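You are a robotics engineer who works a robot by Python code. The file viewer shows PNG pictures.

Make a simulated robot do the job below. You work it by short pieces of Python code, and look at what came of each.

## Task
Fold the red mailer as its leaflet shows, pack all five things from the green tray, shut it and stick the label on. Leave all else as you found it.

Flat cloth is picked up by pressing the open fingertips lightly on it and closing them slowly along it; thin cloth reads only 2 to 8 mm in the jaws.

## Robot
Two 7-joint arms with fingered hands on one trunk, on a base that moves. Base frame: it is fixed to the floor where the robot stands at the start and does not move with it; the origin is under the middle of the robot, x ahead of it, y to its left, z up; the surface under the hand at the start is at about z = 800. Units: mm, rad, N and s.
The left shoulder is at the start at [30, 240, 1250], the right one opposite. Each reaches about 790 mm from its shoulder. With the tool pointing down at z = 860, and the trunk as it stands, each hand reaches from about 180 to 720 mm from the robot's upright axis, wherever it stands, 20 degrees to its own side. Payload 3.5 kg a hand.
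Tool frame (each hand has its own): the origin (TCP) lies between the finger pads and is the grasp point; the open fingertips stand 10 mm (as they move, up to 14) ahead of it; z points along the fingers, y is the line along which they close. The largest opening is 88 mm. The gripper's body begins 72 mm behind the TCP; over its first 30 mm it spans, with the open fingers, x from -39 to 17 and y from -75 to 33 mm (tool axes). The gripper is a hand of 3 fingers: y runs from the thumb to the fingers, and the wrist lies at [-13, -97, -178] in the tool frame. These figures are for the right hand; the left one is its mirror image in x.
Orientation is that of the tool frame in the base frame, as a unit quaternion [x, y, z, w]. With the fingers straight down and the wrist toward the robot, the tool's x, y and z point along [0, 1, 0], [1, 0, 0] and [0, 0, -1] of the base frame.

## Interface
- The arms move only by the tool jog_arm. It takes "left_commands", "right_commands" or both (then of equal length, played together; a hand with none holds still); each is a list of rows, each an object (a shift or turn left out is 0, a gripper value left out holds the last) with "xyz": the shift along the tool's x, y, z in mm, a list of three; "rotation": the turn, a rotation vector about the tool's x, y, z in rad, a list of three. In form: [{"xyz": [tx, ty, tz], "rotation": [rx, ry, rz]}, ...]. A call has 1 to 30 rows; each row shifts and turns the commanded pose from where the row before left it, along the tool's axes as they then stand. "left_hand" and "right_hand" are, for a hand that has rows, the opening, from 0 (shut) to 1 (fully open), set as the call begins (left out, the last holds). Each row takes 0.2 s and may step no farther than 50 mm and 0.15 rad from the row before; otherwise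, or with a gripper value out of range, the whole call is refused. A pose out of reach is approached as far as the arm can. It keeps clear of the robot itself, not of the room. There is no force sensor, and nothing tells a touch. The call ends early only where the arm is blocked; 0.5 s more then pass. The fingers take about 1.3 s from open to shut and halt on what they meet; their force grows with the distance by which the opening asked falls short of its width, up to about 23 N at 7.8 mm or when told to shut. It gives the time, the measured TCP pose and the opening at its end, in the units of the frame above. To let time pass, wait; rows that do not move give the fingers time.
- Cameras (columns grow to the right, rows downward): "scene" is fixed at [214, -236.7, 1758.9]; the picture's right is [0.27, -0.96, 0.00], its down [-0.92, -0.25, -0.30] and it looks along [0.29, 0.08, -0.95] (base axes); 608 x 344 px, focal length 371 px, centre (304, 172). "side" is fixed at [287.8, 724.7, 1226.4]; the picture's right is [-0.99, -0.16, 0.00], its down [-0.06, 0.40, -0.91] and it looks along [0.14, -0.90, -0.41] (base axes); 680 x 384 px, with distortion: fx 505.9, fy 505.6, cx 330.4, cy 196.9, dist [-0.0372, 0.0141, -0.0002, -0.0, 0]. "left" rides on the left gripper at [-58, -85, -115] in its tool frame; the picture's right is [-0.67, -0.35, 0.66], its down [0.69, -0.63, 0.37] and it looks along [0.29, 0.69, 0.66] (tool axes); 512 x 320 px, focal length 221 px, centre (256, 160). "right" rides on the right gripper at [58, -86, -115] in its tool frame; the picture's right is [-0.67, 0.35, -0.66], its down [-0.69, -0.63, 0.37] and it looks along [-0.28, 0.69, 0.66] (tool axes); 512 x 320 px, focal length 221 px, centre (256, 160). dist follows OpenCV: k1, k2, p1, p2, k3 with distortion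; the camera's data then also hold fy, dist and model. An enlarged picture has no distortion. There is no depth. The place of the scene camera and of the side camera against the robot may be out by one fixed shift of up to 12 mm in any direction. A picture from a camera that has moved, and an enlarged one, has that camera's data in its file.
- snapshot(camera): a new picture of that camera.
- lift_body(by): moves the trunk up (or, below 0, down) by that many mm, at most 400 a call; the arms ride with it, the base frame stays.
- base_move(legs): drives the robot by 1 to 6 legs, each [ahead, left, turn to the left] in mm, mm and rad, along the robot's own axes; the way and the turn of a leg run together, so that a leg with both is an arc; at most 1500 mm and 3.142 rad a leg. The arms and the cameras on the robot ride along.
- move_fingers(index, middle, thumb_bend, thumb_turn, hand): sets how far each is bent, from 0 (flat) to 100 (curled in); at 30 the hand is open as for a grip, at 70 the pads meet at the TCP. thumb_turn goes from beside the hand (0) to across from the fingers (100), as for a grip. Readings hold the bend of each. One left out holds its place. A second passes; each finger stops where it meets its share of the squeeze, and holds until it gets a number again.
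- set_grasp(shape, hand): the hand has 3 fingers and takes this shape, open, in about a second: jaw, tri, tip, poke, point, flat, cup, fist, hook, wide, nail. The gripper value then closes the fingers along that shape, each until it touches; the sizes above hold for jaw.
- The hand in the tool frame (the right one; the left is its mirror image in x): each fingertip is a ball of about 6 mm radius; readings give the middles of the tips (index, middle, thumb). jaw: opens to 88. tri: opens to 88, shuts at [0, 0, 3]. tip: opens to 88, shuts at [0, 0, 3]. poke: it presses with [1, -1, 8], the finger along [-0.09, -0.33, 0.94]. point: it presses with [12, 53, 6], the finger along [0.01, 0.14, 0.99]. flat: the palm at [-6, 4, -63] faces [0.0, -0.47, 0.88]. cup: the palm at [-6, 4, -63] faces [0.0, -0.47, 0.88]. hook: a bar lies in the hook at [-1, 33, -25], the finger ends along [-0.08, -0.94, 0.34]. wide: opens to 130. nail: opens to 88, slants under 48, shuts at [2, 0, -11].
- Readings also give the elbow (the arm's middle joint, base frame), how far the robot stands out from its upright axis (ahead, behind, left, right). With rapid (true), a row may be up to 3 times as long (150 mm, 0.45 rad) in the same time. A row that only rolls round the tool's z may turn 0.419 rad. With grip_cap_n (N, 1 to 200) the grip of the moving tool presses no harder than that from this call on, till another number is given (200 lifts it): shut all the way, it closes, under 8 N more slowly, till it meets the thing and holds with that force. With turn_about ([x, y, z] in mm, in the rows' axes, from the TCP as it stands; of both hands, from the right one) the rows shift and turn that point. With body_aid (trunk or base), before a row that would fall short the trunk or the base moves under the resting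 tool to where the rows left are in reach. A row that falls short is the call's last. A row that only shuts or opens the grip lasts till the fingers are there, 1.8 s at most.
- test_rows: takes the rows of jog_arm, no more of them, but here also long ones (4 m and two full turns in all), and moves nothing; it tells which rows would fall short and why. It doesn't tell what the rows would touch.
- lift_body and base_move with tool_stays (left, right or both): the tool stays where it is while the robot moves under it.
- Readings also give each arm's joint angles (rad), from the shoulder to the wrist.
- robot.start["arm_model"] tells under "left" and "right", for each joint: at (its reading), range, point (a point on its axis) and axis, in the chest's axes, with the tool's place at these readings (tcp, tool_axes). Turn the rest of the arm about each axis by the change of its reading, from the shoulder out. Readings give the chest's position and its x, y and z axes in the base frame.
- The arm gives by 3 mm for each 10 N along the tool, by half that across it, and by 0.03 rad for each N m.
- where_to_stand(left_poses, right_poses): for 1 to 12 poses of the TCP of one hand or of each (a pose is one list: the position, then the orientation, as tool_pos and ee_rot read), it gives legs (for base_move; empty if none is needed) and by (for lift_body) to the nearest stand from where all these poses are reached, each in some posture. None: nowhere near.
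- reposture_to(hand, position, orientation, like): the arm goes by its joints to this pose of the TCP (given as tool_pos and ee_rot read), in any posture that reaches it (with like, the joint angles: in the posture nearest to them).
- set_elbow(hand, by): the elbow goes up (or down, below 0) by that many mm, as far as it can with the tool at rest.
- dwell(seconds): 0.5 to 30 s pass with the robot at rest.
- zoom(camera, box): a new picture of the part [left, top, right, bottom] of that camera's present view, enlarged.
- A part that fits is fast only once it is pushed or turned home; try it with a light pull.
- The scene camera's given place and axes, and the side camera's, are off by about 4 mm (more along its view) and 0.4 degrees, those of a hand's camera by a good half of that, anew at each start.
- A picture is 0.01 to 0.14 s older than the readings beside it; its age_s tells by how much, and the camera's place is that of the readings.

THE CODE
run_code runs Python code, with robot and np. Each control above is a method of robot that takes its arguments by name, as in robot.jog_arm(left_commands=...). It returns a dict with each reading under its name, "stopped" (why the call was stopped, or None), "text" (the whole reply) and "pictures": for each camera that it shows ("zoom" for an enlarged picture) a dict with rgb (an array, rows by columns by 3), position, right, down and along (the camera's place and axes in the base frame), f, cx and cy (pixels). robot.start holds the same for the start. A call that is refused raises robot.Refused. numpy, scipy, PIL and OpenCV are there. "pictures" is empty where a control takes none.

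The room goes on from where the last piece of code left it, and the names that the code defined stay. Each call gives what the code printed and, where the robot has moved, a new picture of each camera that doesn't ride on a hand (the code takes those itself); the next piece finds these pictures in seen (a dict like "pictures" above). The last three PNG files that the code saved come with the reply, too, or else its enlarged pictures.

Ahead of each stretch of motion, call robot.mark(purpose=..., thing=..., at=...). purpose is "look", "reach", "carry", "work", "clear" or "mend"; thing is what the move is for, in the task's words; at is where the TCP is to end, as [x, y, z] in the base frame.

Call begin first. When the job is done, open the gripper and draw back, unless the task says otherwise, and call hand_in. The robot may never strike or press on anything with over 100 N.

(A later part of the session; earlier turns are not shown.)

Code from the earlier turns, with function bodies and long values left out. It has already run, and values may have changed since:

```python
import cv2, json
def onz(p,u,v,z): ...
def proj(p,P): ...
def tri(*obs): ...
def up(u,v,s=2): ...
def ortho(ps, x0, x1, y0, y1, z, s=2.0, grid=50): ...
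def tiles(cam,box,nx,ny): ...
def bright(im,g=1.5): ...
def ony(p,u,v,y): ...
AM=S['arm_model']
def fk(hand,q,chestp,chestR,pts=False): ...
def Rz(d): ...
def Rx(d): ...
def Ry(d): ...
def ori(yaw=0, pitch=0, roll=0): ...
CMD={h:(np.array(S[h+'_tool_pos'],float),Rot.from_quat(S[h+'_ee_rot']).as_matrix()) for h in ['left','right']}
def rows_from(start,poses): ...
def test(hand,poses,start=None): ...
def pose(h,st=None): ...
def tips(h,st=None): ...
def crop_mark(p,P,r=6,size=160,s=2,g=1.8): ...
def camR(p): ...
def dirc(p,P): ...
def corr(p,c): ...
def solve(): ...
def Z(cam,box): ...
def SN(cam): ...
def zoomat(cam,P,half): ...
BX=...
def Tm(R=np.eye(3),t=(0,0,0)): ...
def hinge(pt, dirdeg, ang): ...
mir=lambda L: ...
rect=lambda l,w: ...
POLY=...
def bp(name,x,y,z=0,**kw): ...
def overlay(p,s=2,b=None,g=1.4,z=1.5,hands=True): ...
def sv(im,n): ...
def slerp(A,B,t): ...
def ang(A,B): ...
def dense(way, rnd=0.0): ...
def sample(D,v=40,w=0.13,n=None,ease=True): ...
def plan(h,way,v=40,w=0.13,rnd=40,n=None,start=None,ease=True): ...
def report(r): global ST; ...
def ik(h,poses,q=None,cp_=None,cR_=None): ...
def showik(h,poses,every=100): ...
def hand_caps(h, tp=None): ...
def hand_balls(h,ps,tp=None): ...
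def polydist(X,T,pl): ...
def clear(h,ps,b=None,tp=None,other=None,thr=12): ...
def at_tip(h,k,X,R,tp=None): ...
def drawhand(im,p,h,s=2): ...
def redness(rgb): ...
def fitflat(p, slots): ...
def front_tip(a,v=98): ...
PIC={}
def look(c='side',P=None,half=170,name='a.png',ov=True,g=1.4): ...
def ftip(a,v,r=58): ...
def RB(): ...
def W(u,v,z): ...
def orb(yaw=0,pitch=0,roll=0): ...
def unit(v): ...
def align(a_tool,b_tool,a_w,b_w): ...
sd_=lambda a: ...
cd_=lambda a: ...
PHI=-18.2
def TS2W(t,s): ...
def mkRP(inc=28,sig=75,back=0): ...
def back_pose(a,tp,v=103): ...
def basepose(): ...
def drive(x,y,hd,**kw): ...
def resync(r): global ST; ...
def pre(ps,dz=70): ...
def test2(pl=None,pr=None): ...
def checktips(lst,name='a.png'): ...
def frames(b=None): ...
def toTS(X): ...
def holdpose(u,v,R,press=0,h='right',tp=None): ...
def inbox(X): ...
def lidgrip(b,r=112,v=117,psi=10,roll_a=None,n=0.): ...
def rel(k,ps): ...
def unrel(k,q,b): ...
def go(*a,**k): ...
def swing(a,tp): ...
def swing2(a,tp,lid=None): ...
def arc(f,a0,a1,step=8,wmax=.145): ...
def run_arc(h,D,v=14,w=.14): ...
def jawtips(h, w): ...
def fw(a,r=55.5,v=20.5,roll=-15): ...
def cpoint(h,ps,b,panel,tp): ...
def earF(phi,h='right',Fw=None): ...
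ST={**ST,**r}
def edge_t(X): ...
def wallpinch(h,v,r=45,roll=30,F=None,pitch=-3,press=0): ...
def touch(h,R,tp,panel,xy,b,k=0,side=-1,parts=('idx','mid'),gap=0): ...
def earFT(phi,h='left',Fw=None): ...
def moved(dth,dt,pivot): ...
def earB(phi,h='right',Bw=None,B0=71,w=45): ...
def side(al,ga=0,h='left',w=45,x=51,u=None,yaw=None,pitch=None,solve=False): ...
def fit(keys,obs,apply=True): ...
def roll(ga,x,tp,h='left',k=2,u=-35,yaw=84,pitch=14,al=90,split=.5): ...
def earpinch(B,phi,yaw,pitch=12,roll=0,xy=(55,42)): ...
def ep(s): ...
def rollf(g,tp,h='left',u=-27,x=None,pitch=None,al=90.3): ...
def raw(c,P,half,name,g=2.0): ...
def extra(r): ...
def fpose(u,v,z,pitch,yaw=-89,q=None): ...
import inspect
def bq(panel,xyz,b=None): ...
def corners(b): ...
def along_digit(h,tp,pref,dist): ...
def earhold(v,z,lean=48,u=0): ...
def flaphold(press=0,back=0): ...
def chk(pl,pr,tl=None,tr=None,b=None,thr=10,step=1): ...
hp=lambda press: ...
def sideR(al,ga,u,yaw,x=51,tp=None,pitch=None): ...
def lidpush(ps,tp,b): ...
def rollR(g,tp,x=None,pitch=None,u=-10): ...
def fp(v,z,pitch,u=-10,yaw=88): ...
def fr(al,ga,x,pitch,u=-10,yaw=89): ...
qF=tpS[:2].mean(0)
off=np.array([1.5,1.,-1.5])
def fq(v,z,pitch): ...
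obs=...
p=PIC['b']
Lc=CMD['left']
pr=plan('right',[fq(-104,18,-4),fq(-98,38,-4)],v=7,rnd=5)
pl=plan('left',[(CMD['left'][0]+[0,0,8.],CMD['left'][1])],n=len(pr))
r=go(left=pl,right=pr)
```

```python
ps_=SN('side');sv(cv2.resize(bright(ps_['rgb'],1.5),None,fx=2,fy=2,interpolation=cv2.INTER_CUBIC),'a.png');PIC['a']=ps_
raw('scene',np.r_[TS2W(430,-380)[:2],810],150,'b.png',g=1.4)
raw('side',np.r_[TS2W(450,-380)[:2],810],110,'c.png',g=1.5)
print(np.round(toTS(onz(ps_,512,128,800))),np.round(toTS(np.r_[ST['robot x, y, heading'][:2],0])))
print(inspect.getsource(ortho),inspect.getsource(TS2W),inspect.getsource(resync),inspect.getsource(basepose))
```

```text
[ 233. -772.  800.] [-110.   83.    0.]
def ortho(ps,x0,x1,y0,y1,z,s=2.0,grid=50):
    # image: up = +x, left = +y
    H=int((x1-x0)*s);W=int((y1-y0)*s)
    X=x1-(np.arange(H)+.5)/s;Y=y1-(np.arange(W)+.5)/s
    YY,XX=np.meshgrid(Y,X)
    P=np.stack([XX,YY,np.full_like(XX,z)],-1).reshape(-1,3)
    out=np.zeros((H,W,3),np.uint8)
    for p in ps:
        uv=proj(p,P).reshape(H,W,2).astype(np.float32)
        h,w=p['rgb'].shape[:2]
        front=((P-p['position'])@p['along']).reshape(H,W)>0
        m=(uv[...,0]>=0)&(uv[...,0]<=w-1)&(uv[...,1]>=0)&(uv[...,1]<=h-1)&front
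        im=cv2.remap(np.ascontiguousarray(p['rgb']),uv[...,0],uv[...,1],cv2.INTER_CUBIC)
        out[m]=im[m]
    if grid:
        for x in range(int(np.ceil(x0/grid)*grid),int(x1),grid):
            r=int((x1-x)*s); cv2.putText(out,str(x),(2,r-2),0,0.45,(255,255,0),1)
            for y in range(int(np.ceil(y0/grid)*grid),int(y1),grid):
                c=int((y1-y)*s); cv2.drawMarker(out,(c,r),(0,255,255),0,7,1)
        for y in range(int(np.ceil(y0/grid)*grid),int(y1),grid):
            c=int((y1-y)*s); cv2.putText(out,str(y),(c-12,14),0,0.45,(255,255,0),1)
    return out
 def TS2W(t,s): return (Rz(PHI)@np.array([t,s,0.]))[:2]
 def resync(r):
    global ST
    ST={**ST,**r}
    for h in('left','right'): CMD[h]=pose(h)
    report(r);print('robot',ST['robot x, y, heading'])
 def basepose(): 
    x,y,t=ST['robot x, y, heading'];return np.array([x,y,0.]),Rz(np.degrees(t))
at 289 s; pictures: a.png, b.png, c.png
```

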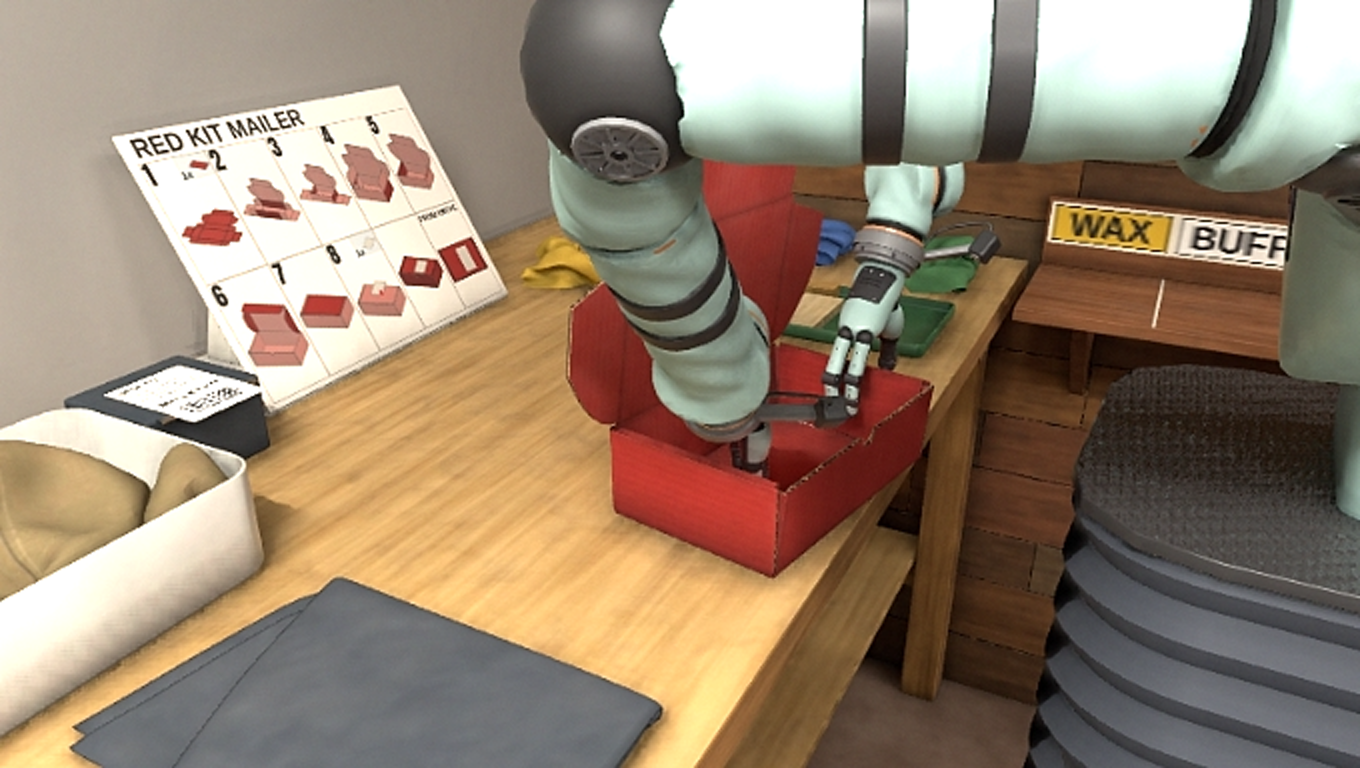

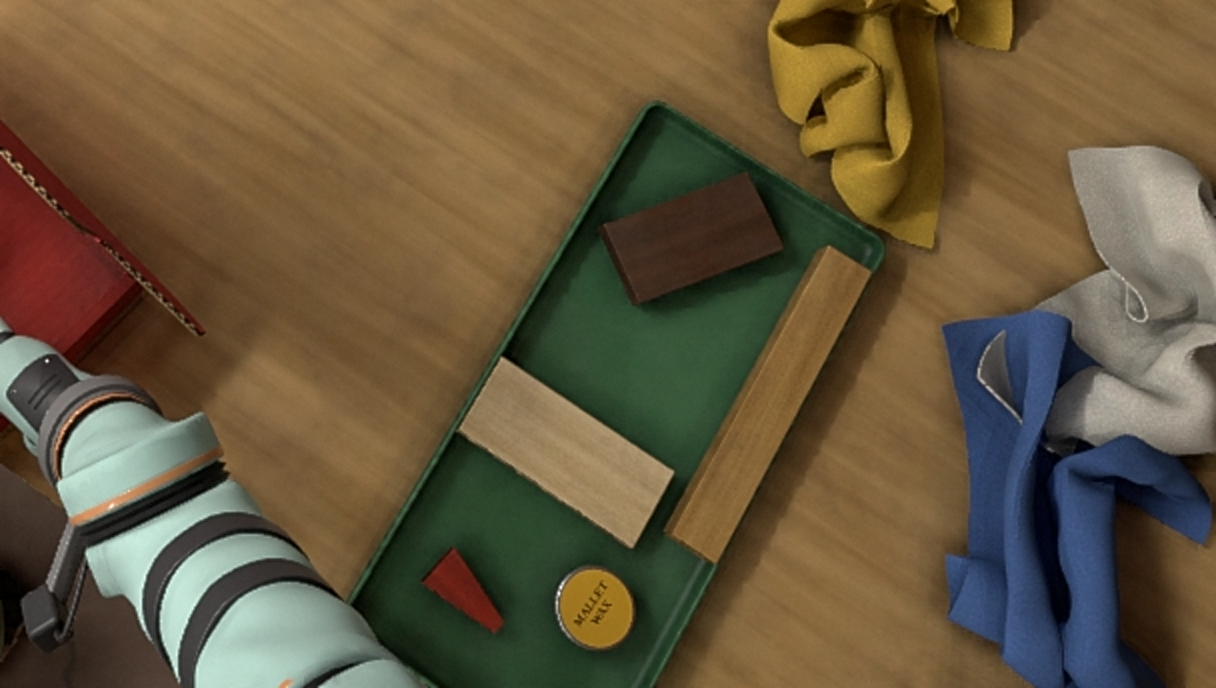

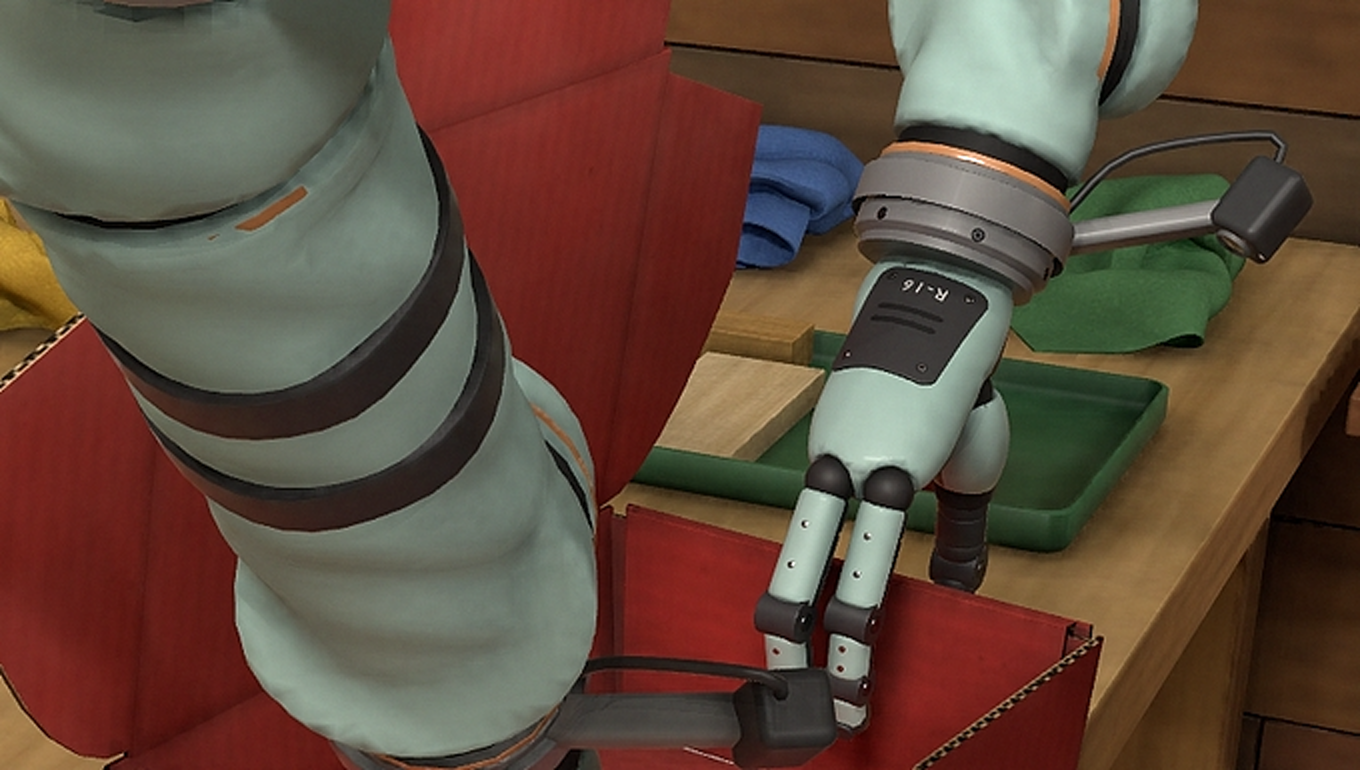

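```python
p=PIC['a']
foot=onz(p,*up(904,690),0);print('leg foot',np.round(toTS(foot)))
o=p['position'];
def at_s(uv,s):
    d=onz(p,*up(*uv),0)-o;a=toTS(o);b=toTS(o+d)-a;k=(s-a[1])/b[1];return np.round(toTS(o+d*k))
print('shelf top/bottom at leg',at_s((916,536),toTS(foot)[1]),at_s((914,575),toTS(foot)[1]))
print(robot.start['text'][:1500])
```

```text
leg foot [ 320. -704.    0.]
shelf top/bottom at leg [ 331. -704.  321.] [ 327. -704.  245.]
time_s: 0.0
left_tool_pos: [393.7, 95.2, 1002.9]
left_ee_rot: [0.707, 0.707, -0.001, -0.001]
left_width: 87.9
left_shape: jaw
left_bend: [30.0, 30.0, 30.0, 97.0]
left_fingertips: [[-5.2, 49.3, 2.0], [9.2, 50.1, 3.3], [-0.1, -49.7, 1.5]]
left_joint angles: [0.302, -0.108, -0.356, 2.257, 0.66, -2.459, 1.225]
left_elbow: [123.5, 192.2, 964.9]
right_tool_pos: [451.2, -272.5, 942.7]
right_ee_rot: [0.707, 0.707, -0.001, -0.001]
right_width: 87.7
right_shape: jaw
right_bend: [30.0, 30.0, 30.0, 97.0]
right_fingertips: [[4.9, 48.2, 2.3], [-8.7, 50.4, 3.0], [-0.2, -50.0, 0.9]]
right_joint angles: [0.229, 0.326, 0.01, 2.061, 0.876, -1.916, 0.817]
right_elbow: [112.3, -332.0, 975.0]
trunk travel left (down, up): [-325.0, 129.0]
robot x, y, heading: [0.4, 1.4, -0.004]
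stands out: [515.0, 230.0, 303.0, 395.0]
chest position: [-14.7, -1.8, 1249.5]
chest axes: [[0.9989, 0.0, -0.0474], [0.0, 1.0, 0.0007], [0.0474, -0.0007, 0.9989]]
at 289 s; pictures: none, as the robot has not moved
```

```python
Rl=orb(-50,10,-8)
for u in np.arange(10,70,.5):
    X,r_,N=hand_balls('left',(W(u,55,24),Rl));T=frames()
    d=np.minimum(polydist(X,T['B'],POLY['B']),polydist(X,T['lid'],POLY['lid']))-r_
    if d.min()<=0: break
print(u,N[np.argmin(d)],np.round(inbox(X[np.argmin(d)])),clear('left',(W(u,55,24),Rl),thr=20))
uL=u
lp=(W(uL-3,55,24),Rl);rp=(W(-10,-119.2,47)+off,orb(89,6,0))
pl=plan('left',[(CMD['left'][0]+[0,0,18.],CMD['left'][1]),lp],v=12,w=.06,rnd=8,n=8)
pr=plan('right',[rp],v=4,w=.05,n=6)
chk(pl,pr,None,None,thr=3)
robot.mark(purpose='reach',thing='mailer (to slide it in from the edge)',at=np.round(rp[0],0).tolist())
r=go(left=pl,right=pr+[pr[-1]]*2,rh=0.0);extra(r)
print([np.round(inbox(t),1).tolist() for t in tips('right')])
look('scene',W(0,0,40),150,'a.png',g=1.8)
```

```text
42.0 mid1 [71. 62. 93.] base:mid3 13.3; B:mid1 1.7; lid:mid1 -0.2; iL:th1 19.7; table:mid3 16.3
0 L base:mid3 0.1 | R 
7 L lid:mid1 2.8 | R 
left pos [375.9 -18.  824.1] err [1.3 2.2 0.1] rot [-0.001, -0.002, -0.007] w 0.0 bend [72.0, 73.0, 74.0, 100.0] elbow [369.0, 324.1, 1174.1]
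right pos [ 246.6 -146.8  846.5] err [-0.3 -0.9  1. ] rot [-0.0, 0.002, 0.006] w 4.3 bend [67.0, 68.0, 65.0, 100.0] elbow [62.9, -379.6, 1234.1]
t 291.1 chest [-72.6, 108.4, 1177.4]
[]
[[-14.5, -111.2, 43.2], [-0.5, -110.6, 43.0], [-9.6, -132.2, 42.2]]
at 291 s; pictures: scene, side, a.png
```

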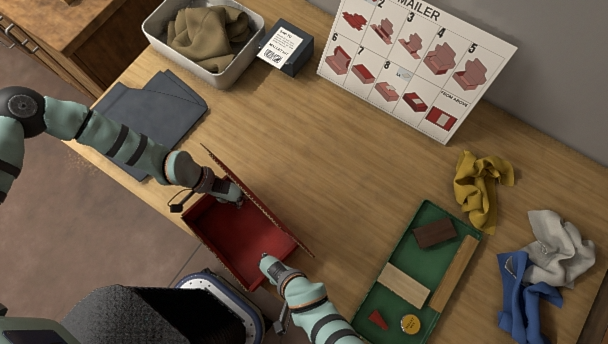

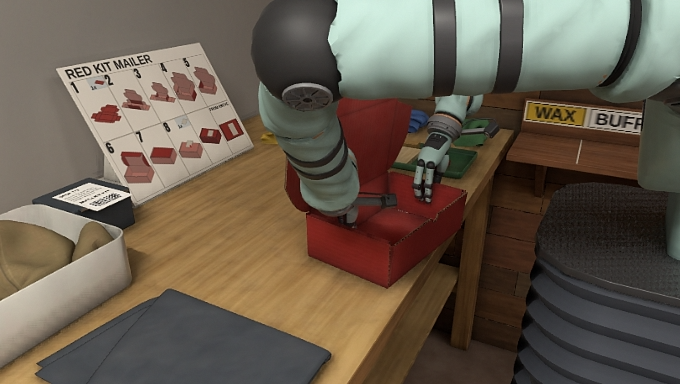

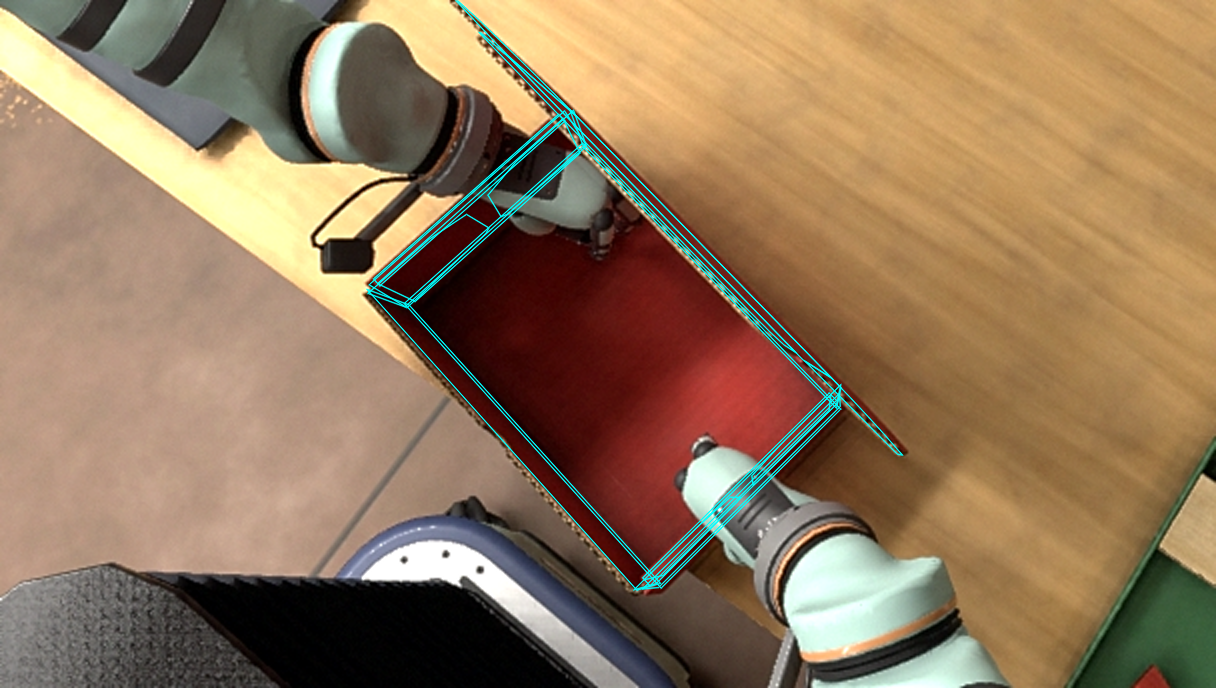

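```python
p0,Q0=basepose();c_old=W(0,0,0);c_new=p0+Q0@np.array([470,0,0.]);c_new[2]=c_old[2]
dth=np.degrees(ST['robot x, y, heading'][2]-BX['th'])
e_u=RB()@np.array([1.,0,0])
L0=(CMD['left'][0]+e_u*1.5,CMD['left'][1]);R0_=(CMD['right'][0]+[0,0,-1.5],CMD['right'][1])
def mv(ps,a): Q=Rz(dth*a);return (c_old+(c_new-c_old)*a+Q@(ps[0]-c_old),Q@ps[1])
fr_=np.cumsum([.4,.8,1,1,.8,.4]);fr_/=fr_[-1]
pl=[mv(L0,a) for a in fr_];pr=[mv(R0_,a) for a in fr_]
print(dth,test2(pl,pr))
tb=TS2W(20,-65)
robot.mark(purpose='carry',thing='mailer (in from the table edge)',at=np.round(np.r_[TS2W(480,-185),846],0).tolist())
r=go(left=pl,right=pr,quiet=True)
r=drive(tb[0],tb[1],-18.2);extra(r)
p0,Q0=basepose();c=p0+Q0@np.array([470,0,0.]);BX.update(x=float(c[0]),y=float(c[1]),th=float(ST['robot x, y, heading'][2]))
look('scene',W(0,0,40),170,'a.png',g=1.8)
look('side',W(0,0,80),220,'b.png',g=1.5)
```

```text
8.048626309259015 every row is in reach
left pos [ 504.6 -173.3  826. ] err [0. 0. 0.] rot [0.0, 0.0, 0.0] w 0.0 bend [72.0, 73.0, 74.0, 100.0] elbow [435.8, 169.2, 1173.3]
right pos [ 402.5 -323.7  845.6] err [0. 0. 0.] rot [0.0, 0.0, 0.0] w 2.0 bend [70.0, 70.0, 65.0, 100.0] elbow [209.9, -517.8, 1237.8]
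t 294.8 chest [8.1, -71.5, 1177.5]
robot [2.2, -72.0, -0.316]
[]
at 295 s; pictures: scene, side, a.png, b.png
```

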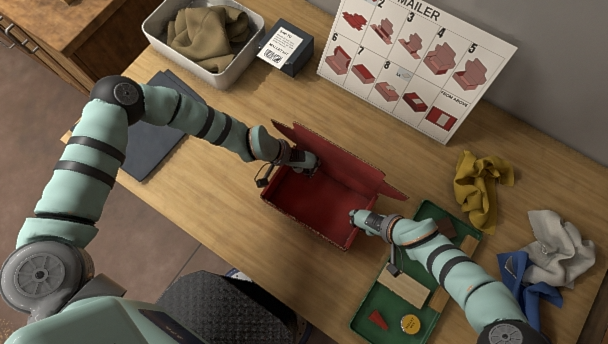

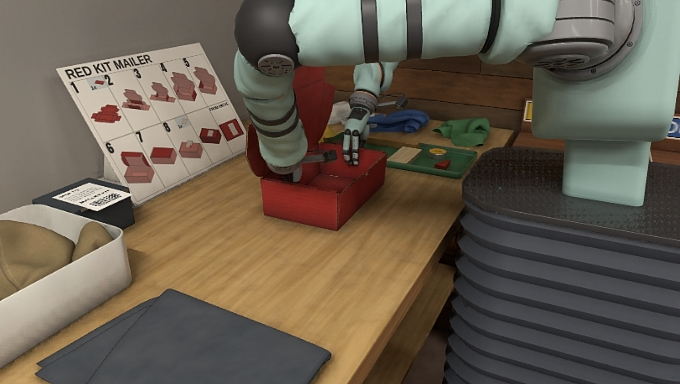

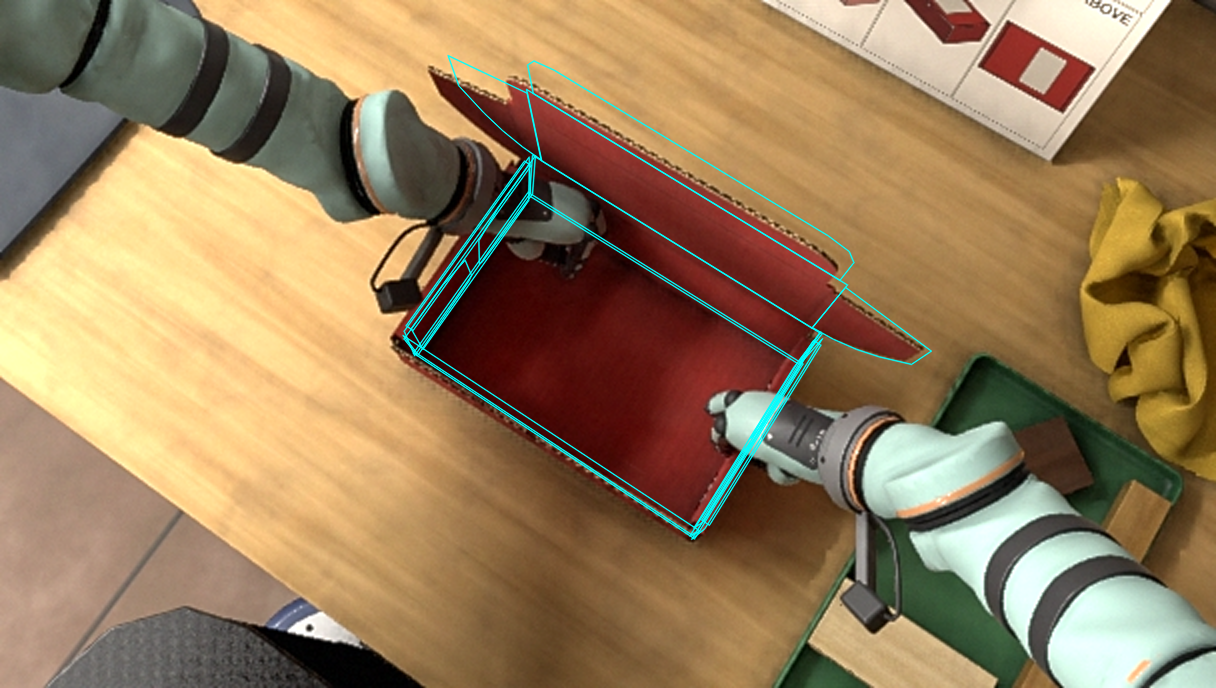

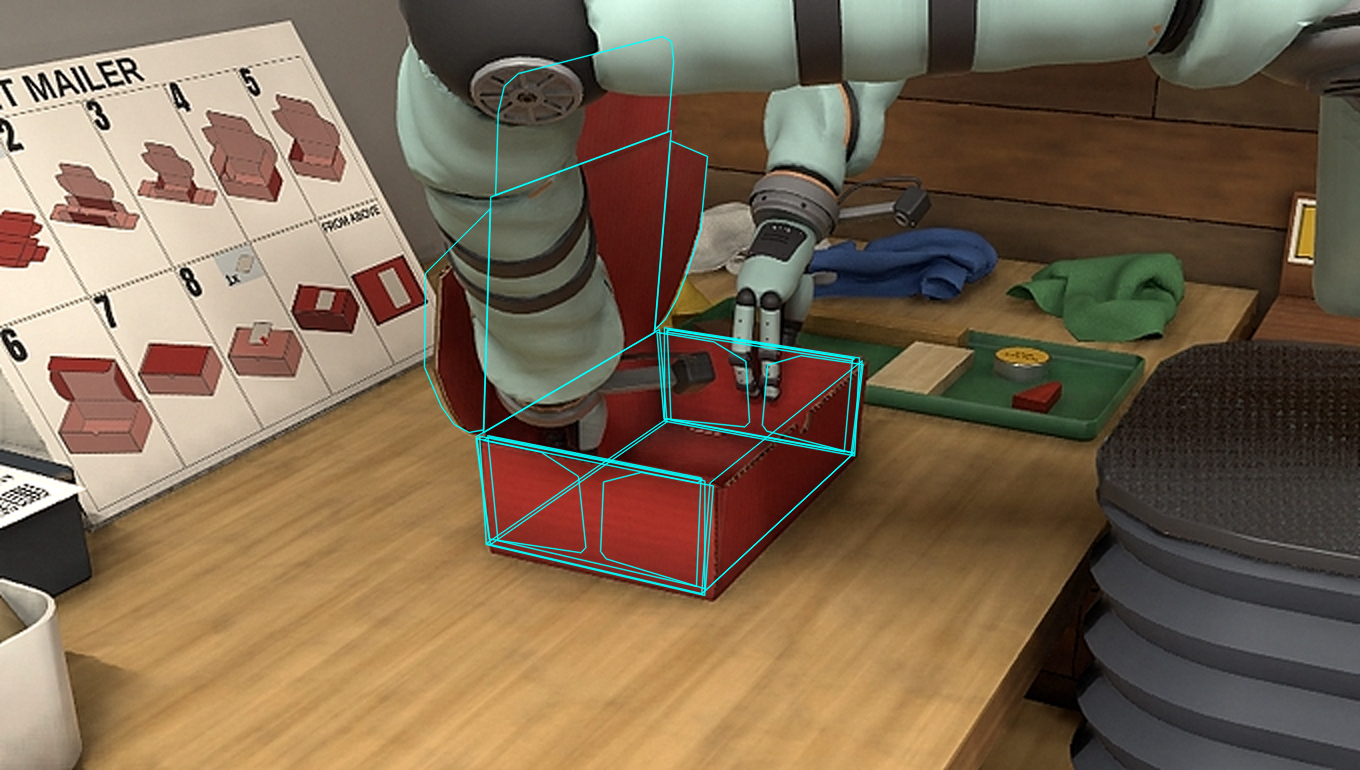

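```python
PIC['t']=zoomat('scene',np.r_[TS2W(430,-380)[:2],810],150)
raw('side',np.r_[TS2W(400,-385)[:2],815],75,'a.png',g=1.6)
raw('scene',W(0,0,40),125,'b.png',g=2.0)
raw('side',W(0,0,70),130,'c.png',g=1.6)
```

```text
at 295 s; pictures: a.png, b.png, c.png
```

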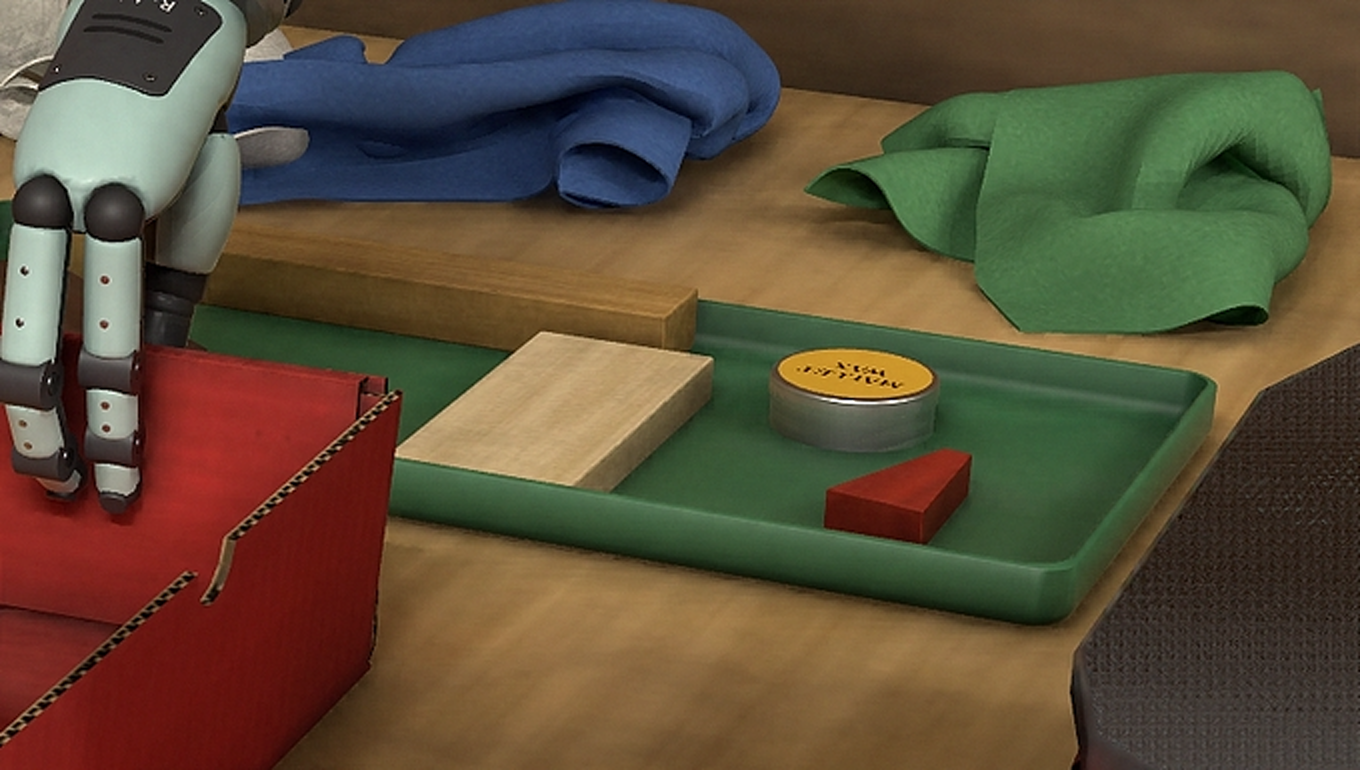

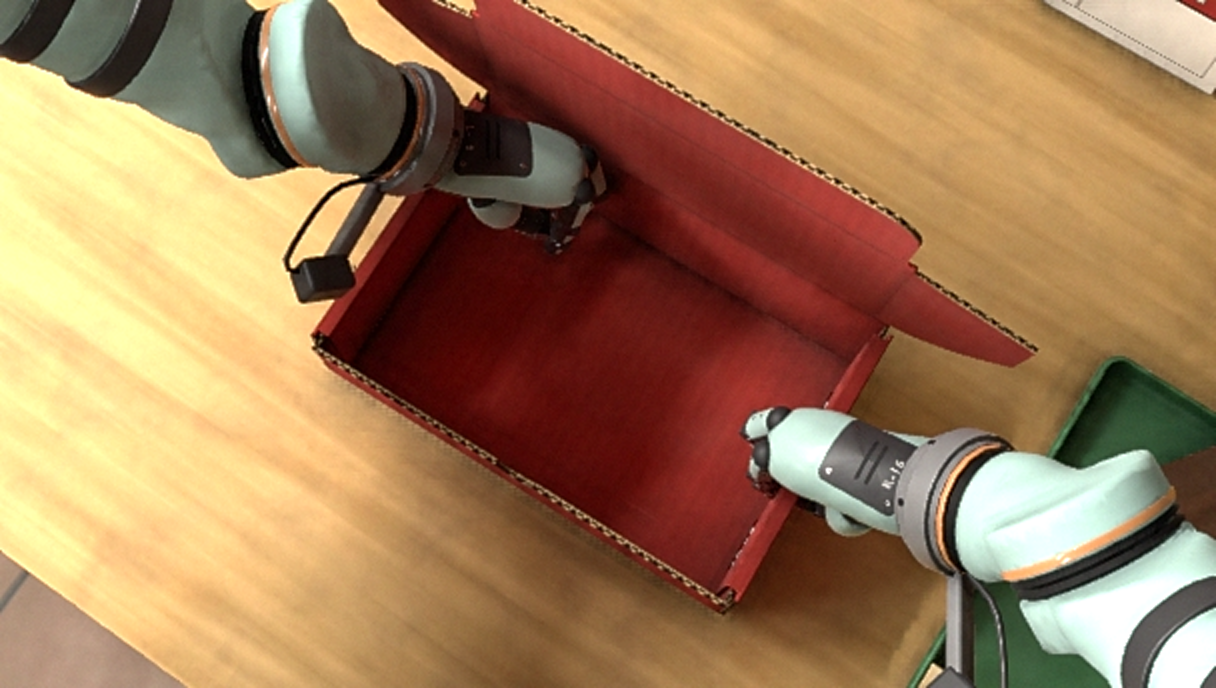

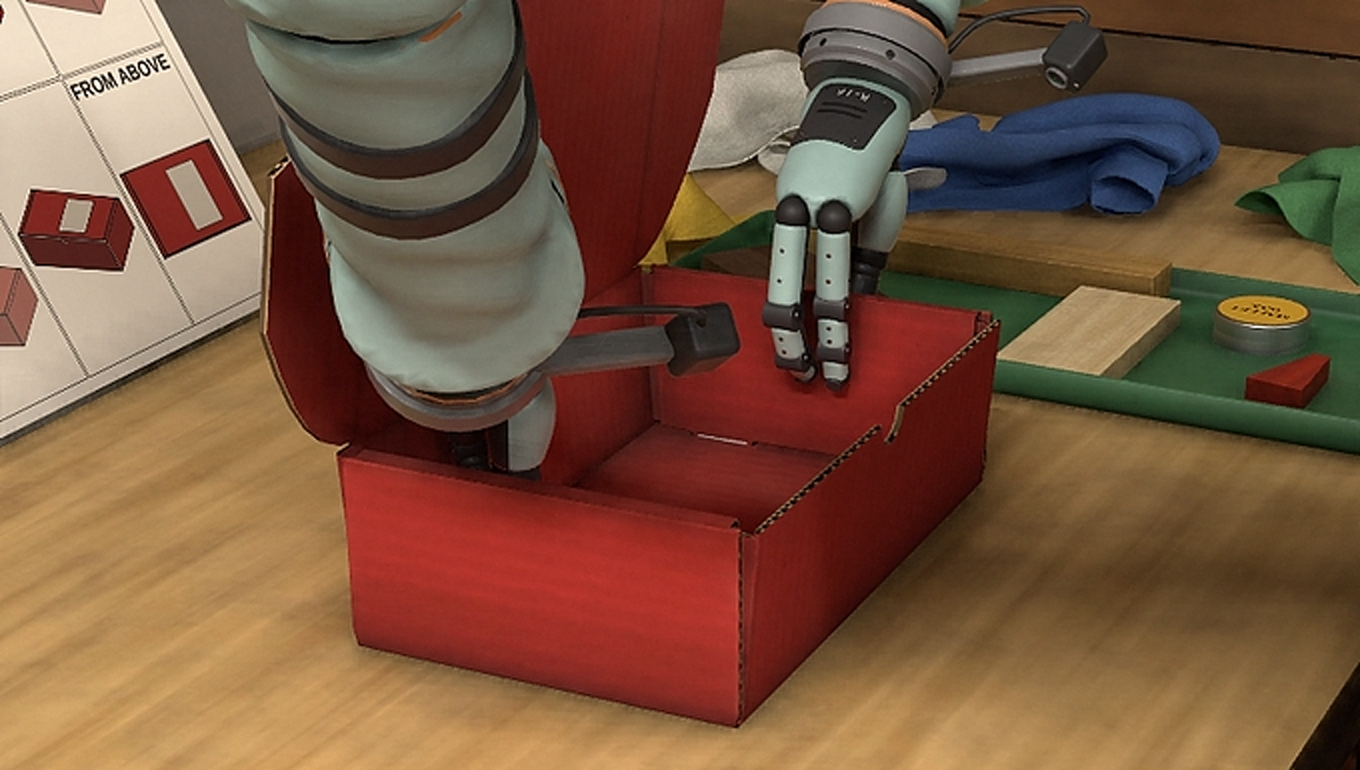

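```python
obs=[('b','F',(73,120.3,0),(729,606)),('b','F',(73,-120.3,0),(313,346)),('b','flR',(63,120,0),(1037,350)),('b','oR',(74,77.5,-1.5),(893,337)),('b','oL',(74,77.5,-1.5),(311,335)),('b','oR',(74,-77.5,-1.5),(738,602)),
('c','oL',(0,-77.5,-1.5),(359,644)),('c','oL',(0,77.5,-1.5),(738,726)),('c','oL',(74,-77.5,-1.5),(338,457)),('c','F',(73,120.3,0),(997,322)),('c','F',(0,120.3,-1.5),(983,482)),('c','flL',(63,-120,0),(269,174))]
fit(['x','y','th','F','B','lid'],obs)
def T3(a,b,pa='t',pb='a'):
    o=tri((PIC[pa],*up(*a)),(PIC[pb],*up(*b)));return o
for nm,a,b in (('plank far-right',(675,471),(542,332)),('plank near-right',(634,546),(713,357)),('plank far-left',(503,358),(396,455)),('plank near-left',(458,431),(572,485)),
  ('stick near-right',(715,563),(697,289)),('stick near-left',(675,537),(662,320)),('tin',(597,607),(854,373)),('wedge a',(455,549),(826,489)),('wedge b',(425,581),(924,512)),('wedge c',(503,625),(945,448)),('wedge d',(497,632),(971,455))):
    o=T3(a,b);X=o[0] if isinstance(o,tuple) else o;print(nm,np.round(toTS(X),1),o[1:] if isinstance(o,tuple) else '')
p=PIC['a']
for nm,uv,z in(('rim L top',(800,531),820),('rim L bottom',(800,583),800),('rim R top',(900,328),820)): print(nm,np.round(toTS(onz(p,*up(*uv),z))))
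```

```text
{'x': 444.4, 'y': -213.1, 'th': -0.2903, 'F': 85.8, 'B': 92.8, 'lid': 0.0} res mm [1.7 0.7 0.7 0.4 0.6 0.6 0.7 0.5 2.8 0.7 0.8 1. ]
plank far-right [ 450.8 -411.5  816.5] ([0.8, 0.8],)
plank near-right [ 399.8 -411.   816.7] ([0.7, 0.7],)
plank far-left [ 450.3 -292.8  817.5] ([1.4, 1.4],)
plank near-left [ 399.2 -291.1  817.8] ([0.1, 0.1],)
stick near-right [ 417.8 -453.4  822. ] ([0.1, 0.1],)
stick near-left [ 418.8 -427.6  819.9] ([0.9, 0.9],)
tin [ 358.3 -408.2  819.1] ([0.4, 0.4],)
wedge a [ 340.7 -323.8  815.6] ([0.2, 0.2],)
wedge b [ 314.4 -318.3  815.5] ([1.0, 1.0],)
wedge c [ 320.6 -367.9  816. ] ([0.7, 0.7],)
wedge d [ 314.4 -367.3  815.3] ([0.4, 0.4],)
rim L top [ 335. -279.  820.]
rim L bottom [ 338. -294.  800.]
rim R top [ 357. -450.  820.]
at 295 s; pictures: none, as the robot has not moved
```

```python
BX['B']=85.7;fit(['lid'],obs)
p=PIC['t'];ts=lambda uv,z:np.round(toTS(onz(p,*up(*uv),z))[:2],1)
print('block',[ts(uv,823).tolist() for uv in((603,226),(747,172),(783,249),(640,303))],'bottom',[ts(uv,803).tolist() for uv in((598,230),(634,305))])
print('stick',[ts(uv,821.5).tolist() for uv in((830,246),(872,271),(715,563),(675,537))],'bottom',[ts(uv,803).tolist() for uv in((817,252),(665,532))])
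print('tin',ts((597,607),819),ts((635,607),819),ts((556,607),819))
print('tray',[ts(uv,817).tolist() for uv in((654,99),(886,243),(715,570),(655,686),(352,597),(500,345))])
raw('right',np.r_[TS2W(500,-380)[:2],810],120,'a.png',g=1.5) if False else None
look('right',None,None,'a.png',ov=False)
raw('side',np.r_[TS2W(560,-380)[:2],815],60,'b.png',g=2.0)
```

```text
{'lid': 11.2} res mm [1.7 0.7 0.6 0.4 0.6 0.6 0.7 0.5 2.8 0.7 0.8 1.6]
block [[555.2, -303.6], [635.7, -363.0], [604.7, -403.7], [526.1, -345.4]] bottom [[557.0, -305.4], [528.1, -346.9]]
stick [[623.1, -427.7], [623.6, -456.2], [418.0, -453.6], [417.7, -427.3]] bottom [[621.8, -427.9], [419.5, -426.3]]
tin [ 358.7 -408.2] [ 371.  -426.6] [ 345.4 -388.3]
tray [[647.4, -292.6], [645.9, -457.4], [415.2, -456.8], [340.2, -456.9], [284.1, -286.7], [457.5, -287.1]]
at 295 s; pictures: a.png, b.png
```

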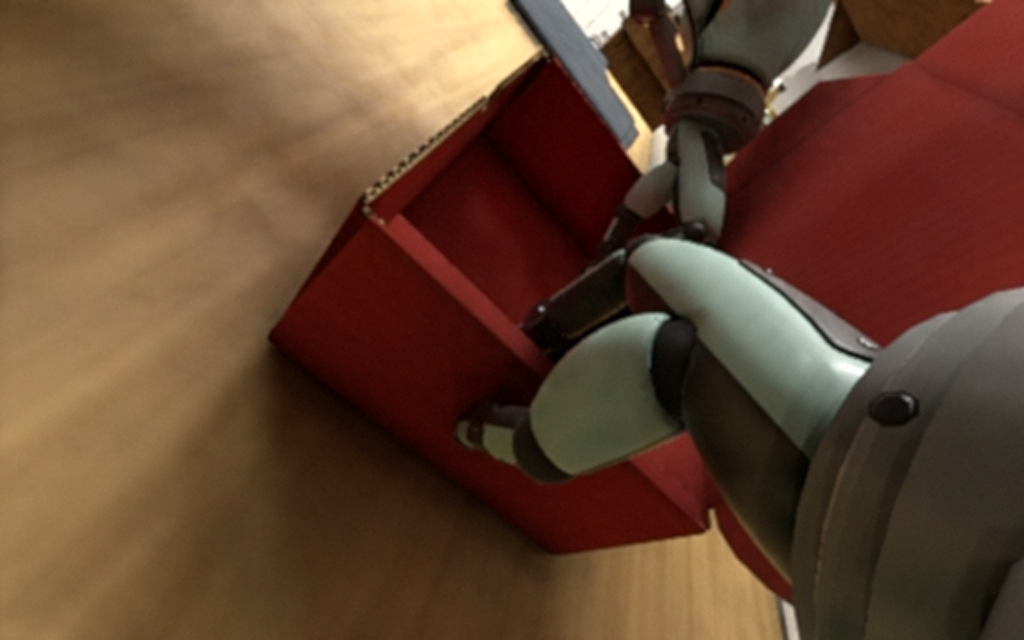

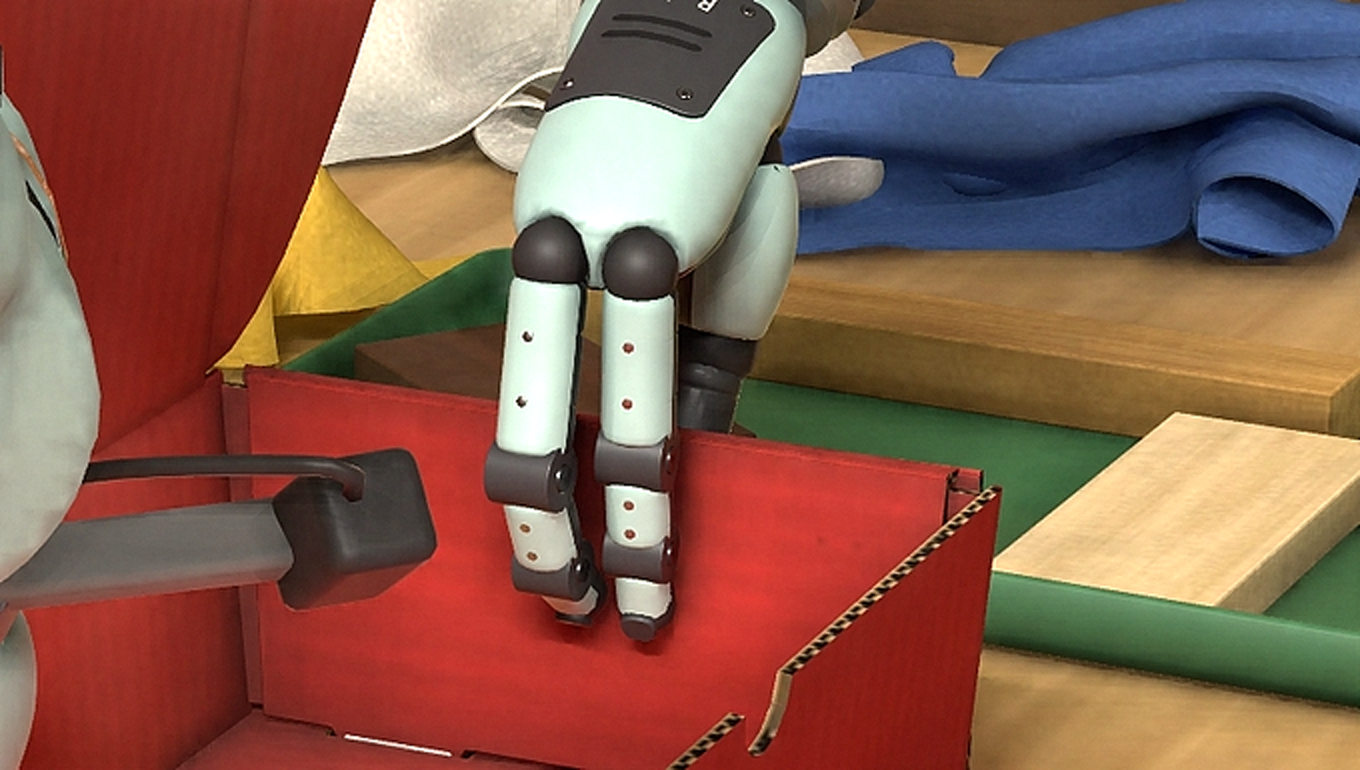

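```python
print(T3((603,226),(355,345),pb='b'),T3((747,172),(503,325),pb='b'))
def TP(t,s,z): return np.r_[TS2W(t,s),z]
def ort(yaw=0,pitch=0,roll=0): return Rz(PHI)@ori(yaw,pitch,roll)
def flappinch(h,phi,lead,lid=None,x=42,y=105,delta=25,back=0,b=None):
    g=1 if h=='right' else -1;k='flR' if h=='right' else 'flL'
    bb={**BX,**(b or {})};bb['lid']=bb['lid'] if lid is None else lid
    X=(frames({**bb,k:phi})[k]@np.array([x,g*y,0,1.]))[:3]
    A=frames({**bb,k:phi+lead})[k][:3,:3]
    z=-(cd_(delta)*A[:,0]+sd_(delta)*g*A[:,1]);yv=-A[:,2];R=np.stack([np.cross(yv,z),yv,z],1)
    return (X-R@np.array([0,0,2.5+back]),R)
for h in('left','right'):
    seq=[flappinch(h,0,20,back=55),flappinch(h,0,20),flappinch(h,45,0),flappinch(h,97,-25),flappinch(h,97,-25,lid=30,delta=12),flappinch(h,97,-25,lid=50,delta=0)]
    q0=None
    for ps,(q,el,wr,e) in zip(seq,ik(h,seq)):
        print(h,np.round(inbox(ps[0])),'wrist',np.round(inbox(wr)),'elbow',np.round(inbox(el)),np.round(q,2).tolist(),round(e,3))
print(np.round(AM['right']['range'],2).tolist())
```

```text
(array([ 453. , -455.8,  844. ]), [24.6, 24.6]) (array([ 471.1, -539.7,  831.9]), [16.3, 16.3])
left [ 49. 203. 201.] wrist [-106.  327.  246.] elbow [-300.  527.  314.] [0.54, 1.36, -0.77, 2.13, -0.1, -0.44, 2.87] 0.0
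left [ 68. 157. 179.] wrist [-86. 280. 225.] elbow [-261.  500.  283.] [0.68, 1.19, -0.92, 2.06, -0.08, -0.56, 2.84] 0.0
left [ 38. 144. 176.] wrist [-154.  193.  217.] elbow [-278.  451.  189.] [0.49, 0.87, -0.8, 2.26, 0.01, -1.39, 2.97] 0.0
left [ 26. 108. 174.] wrist [-169.   68.  215.] elbow [-302.  292.   94.] [0.39, 0.24, -0.76, 2.11, -0.26, -1.93, 3.0] 0.001
left [ -3. 108. 150.] wrist [-235.  120.   60.] elbow [-407.  349.   88.] [-0.28, -0.06, -0.37, 1.91, -1.75, -0.72, 3.0] 0.756
left [-24. 108. 116.] wrist [-191.   13. -119.] elbow [-316.  121.  117.] [0.64, -0.35, -2.57, 0.03, 0.8, -2.47, -0.85] 0.441
right [  49. -203.  201.] wrist [-106. -327.  246.] elbow [-316. -509.  319.] [0.61, 1.35, -0.84, 2.07, 2.82, 0.34, -0.43] 0.0
right [  68. -157.  179.] wrist [ -86. -280.  225.] elbow [-278. -484.  288.] [0.73, 1.19, -0.95, 2.01, 2.81, 0.46, -0.55] 0.0
right [  38. -144.  176.] wrist [-155. -193.  217.] elbow [-309. -433.  180.] [0.45, 0.84, -0.73, 2.23, 2.46, 1.25, -0.99] 0.0
right [  26. -108.  174.] wrist [-169.  -67.  215.] elbow [-280. -315.  120.] [0.52, 0.4, -0.86, 2.12, 1.71, 2.05, -1.33] 0.0
right [  -3. -108.  150.] wrist [-193.  -71.   87.] elbow [-323. -326.  105.] [0.39, 0.43, -1.04, 1.85, 1.2, 1.79, -0.54] 0.001
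right [ -24. -108.  116.] wrist [-154.  -71.  -35.] elbow [-317. -270.   93.] [0.41, 0.24, -1.01, 1.23, 0.51, 2.09, 0.01] 0.001
[[-1.15, 2.97], [-0.4, 2.57], [-2.57, 2.57], [0.03, 2.51], [-2.86, 2.86], [-2.86, 2.86], [-3.0, 3.0]]
at 295 s; pictures: none, as the robot has not moved
```

```python
def flapseq(h,d0=30,d1=55):
    return [flappinch(h,0,20,back=55,delta=d0),flappinch(h,0,20,delta=d0),flappinch(h,45,0,delta=d0),flappinch(h,97,-28,delta=d0),flappinch(h,97,-28,lid=46,delta=d1)]
for d0,d1 in((30,55),(40,60)):
    way=[(W(20,60,110),CMD['left'][1]),(W(-20,150,190),slerp(CMD['left'][1],flapseq('left',d0)[0][1],.6))]+flapseq('left',d0,d1)
    pl=plan('left',way,v=45,w=.14,rnd=0);print(len(pl),test2(pl,None))
    for ps,(q,el,wr,e) in list(zip(pl,ik('left',pl)))[::4]: print(np.round(inbox(ps[0])),'elbow',np.round(inbox(el)),np.round(q,2).tolist(),round(e,3))
```

```text
23 every row is in reach
[38. 57. 51.] elbow [-116.  368.  394.] [1.59, 0.85, -1.98, 1.71, 0.25, -0.13, 1.64] 0.0
[  4.  97. 143.] elbow [-179.  458.  417.] [1.51, 1.22, -1.77, 2.08, 0.31, -0.27, 1.82] 0.0
[-16. 153. 191.] elbow [-273.  524.  380.] [0.95, 1.49, -1.2, 2.31, 0.13, -0.41, 2.32] 0.0
[ 50. 199. 204.] elbow [-288.  526.  334.] [0.66, 1.4, -0.87, 2.17, 0.08, -0.53, 2.76] 0.0
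[ 42. 145. 177.] elbow [-264.  461.  211.] [0.55, 0.93, -0.82, 2.27, 0.16, -1.38, 2.9] 0.0
[ 14. 108. 162.] elbow [-304.  304.   95.] [0.38, 0.29, -0.8, 2.13, -0.23, -1.97, 2.98] 0.0
23 every row is in reach
[39. 57. 51.] elbow [-116.  368.  394.] [1.58, 0.85, -1.98, 1.71, 0.25, -0.13, 1.64] 0.0
[  3.  98. 144.] elbow [-177.  454.  426.] [1.57, 1.22, -1.82, 2.11, 0.34, -0.34, 1.85] 0.0
[-11. 156. 193.] elbow [-258.  515.  408.] [1.21, 1.51, -1.44, 2.34, 0.26, -0.55, 2.34] 0.0
[ 57. 180. 200.] elbow [-245.  509.  379.] [1.08, 1.41, -1.27, 2.2, 0.3, -0.74, 2.75] 0.0
[ 38. 144. 176.] elbow [-225.  452.  238.] [0.74, 0.95, -0.94, 2.31, 0.47, -1.72, 3.0] 0.001
[  8. 108. 156.] elbow [-290.  301.  100.] [0.43, 0.29, -0.83, 2.14, -0.06, -2.17, 3.0] 0.0
at 295 s; pictures: scene, side
```

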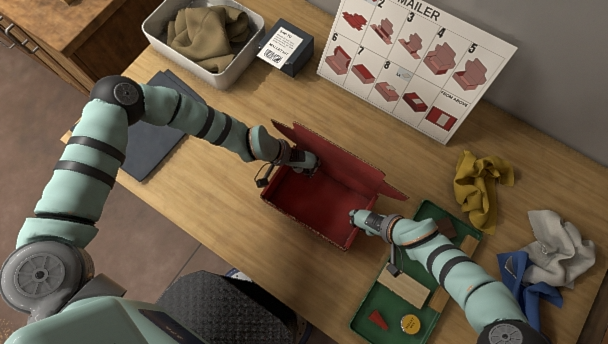

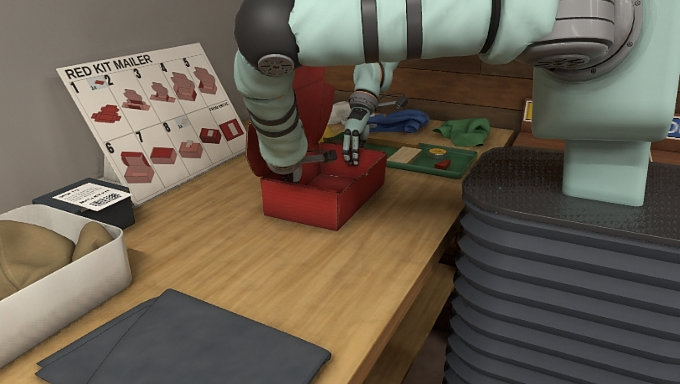

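```python
ZG=814.5
Rw=ort(-12);Gw=TP(323.7,-338.7,ZG)
Rc=CMD['right'][1]
wr=[(W(-12,-122,112),slerp(Rc,Rw,.05)),(W(-90,-215,110),slerp(Rc,Rw,.6)),(Gw+[0,0,45],Rw)]
pr=plan('right',wr,v=32,w=.135,rnd=35);pr+=plan('right',[(Gw,Rw)],v=14,start=pr[-1])
park=flappinch('left',0,20,back=75,delta=25)
wl=[(W(18,55,112),CMD['left'][1]),(W(-15,160,185),slerp(CMD['left'][1],park[1],.6)),park]
pl=plan('left',wl,v=30,w=.12,rnd=40,n=len(pr))
print(len(pl),len(pr));chk(pl,pr,jawtips('left',30),jawtips('right',38),thr=8);print(test2(pl,pr))
robot.mark(purpose='reach',thing='red wedge on the green tray',at=np.round(Gw,0).tolist())
r=go(left=pl,right=pr,lh=30/88,rh=38/88);extra(r)
print([np.round(toTS(t),1).tolist() for t in tips('right')])
raw('scene',TP(380,-350,810),110,'a.png',g=1.5)
look('right',None,None,'b.png',ov=False)
```

```text
20 20
0 L B:mid1 -3.4; lid:mid1 -3.1 | R 
1 L lid:mid1 1.3 | R 
2 L lid:mid1 5.8 | R 
18 L  | R table:mid3 7.6
19 L  | R table:mid3 3.1
right hand would fall short: row 11, 12, 13, 14 (row 11: joint 4 at its end (1 is at the shoulder); short by 4.0 mm and 0.017 rad; another posture of the arm reaches the last pose; with body_aid the robot looks for a place from which the rows are in reach)
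left pos [474.6 -78.3 969.8] err [-72.8 -64.5 -38.4] rot [0.468, -0.332, -0.52] w 29.1 bend [56.0, 57.0, 58.0, 100.0] elbow [350.9, 350.8, 1178.7]
right pos [ 267.6 -399.7  896.1] err [65.9 23.2 81.6] rot [0.007, -0.033, 0.493] w 39.6 bend [53.0, 53.0, 50.0, 100.0] elbow [66.9, -589.9, 1277.2]
t 298.2 chest [8.2, -69.8, 1178.2]
['right hand out of reach, approached as far as the arm can: row 11 (row 11: joint 4 at its end (1 is at the shoulder); short by 5.0 mm and 0.035 rad)']
[[401.6, -284.0, 893.7], [404.5, -297.7, 893.7], [354.2, -304.1, 893.8]]
at 298 s; pictures: scene, side, a.png, b.png
```

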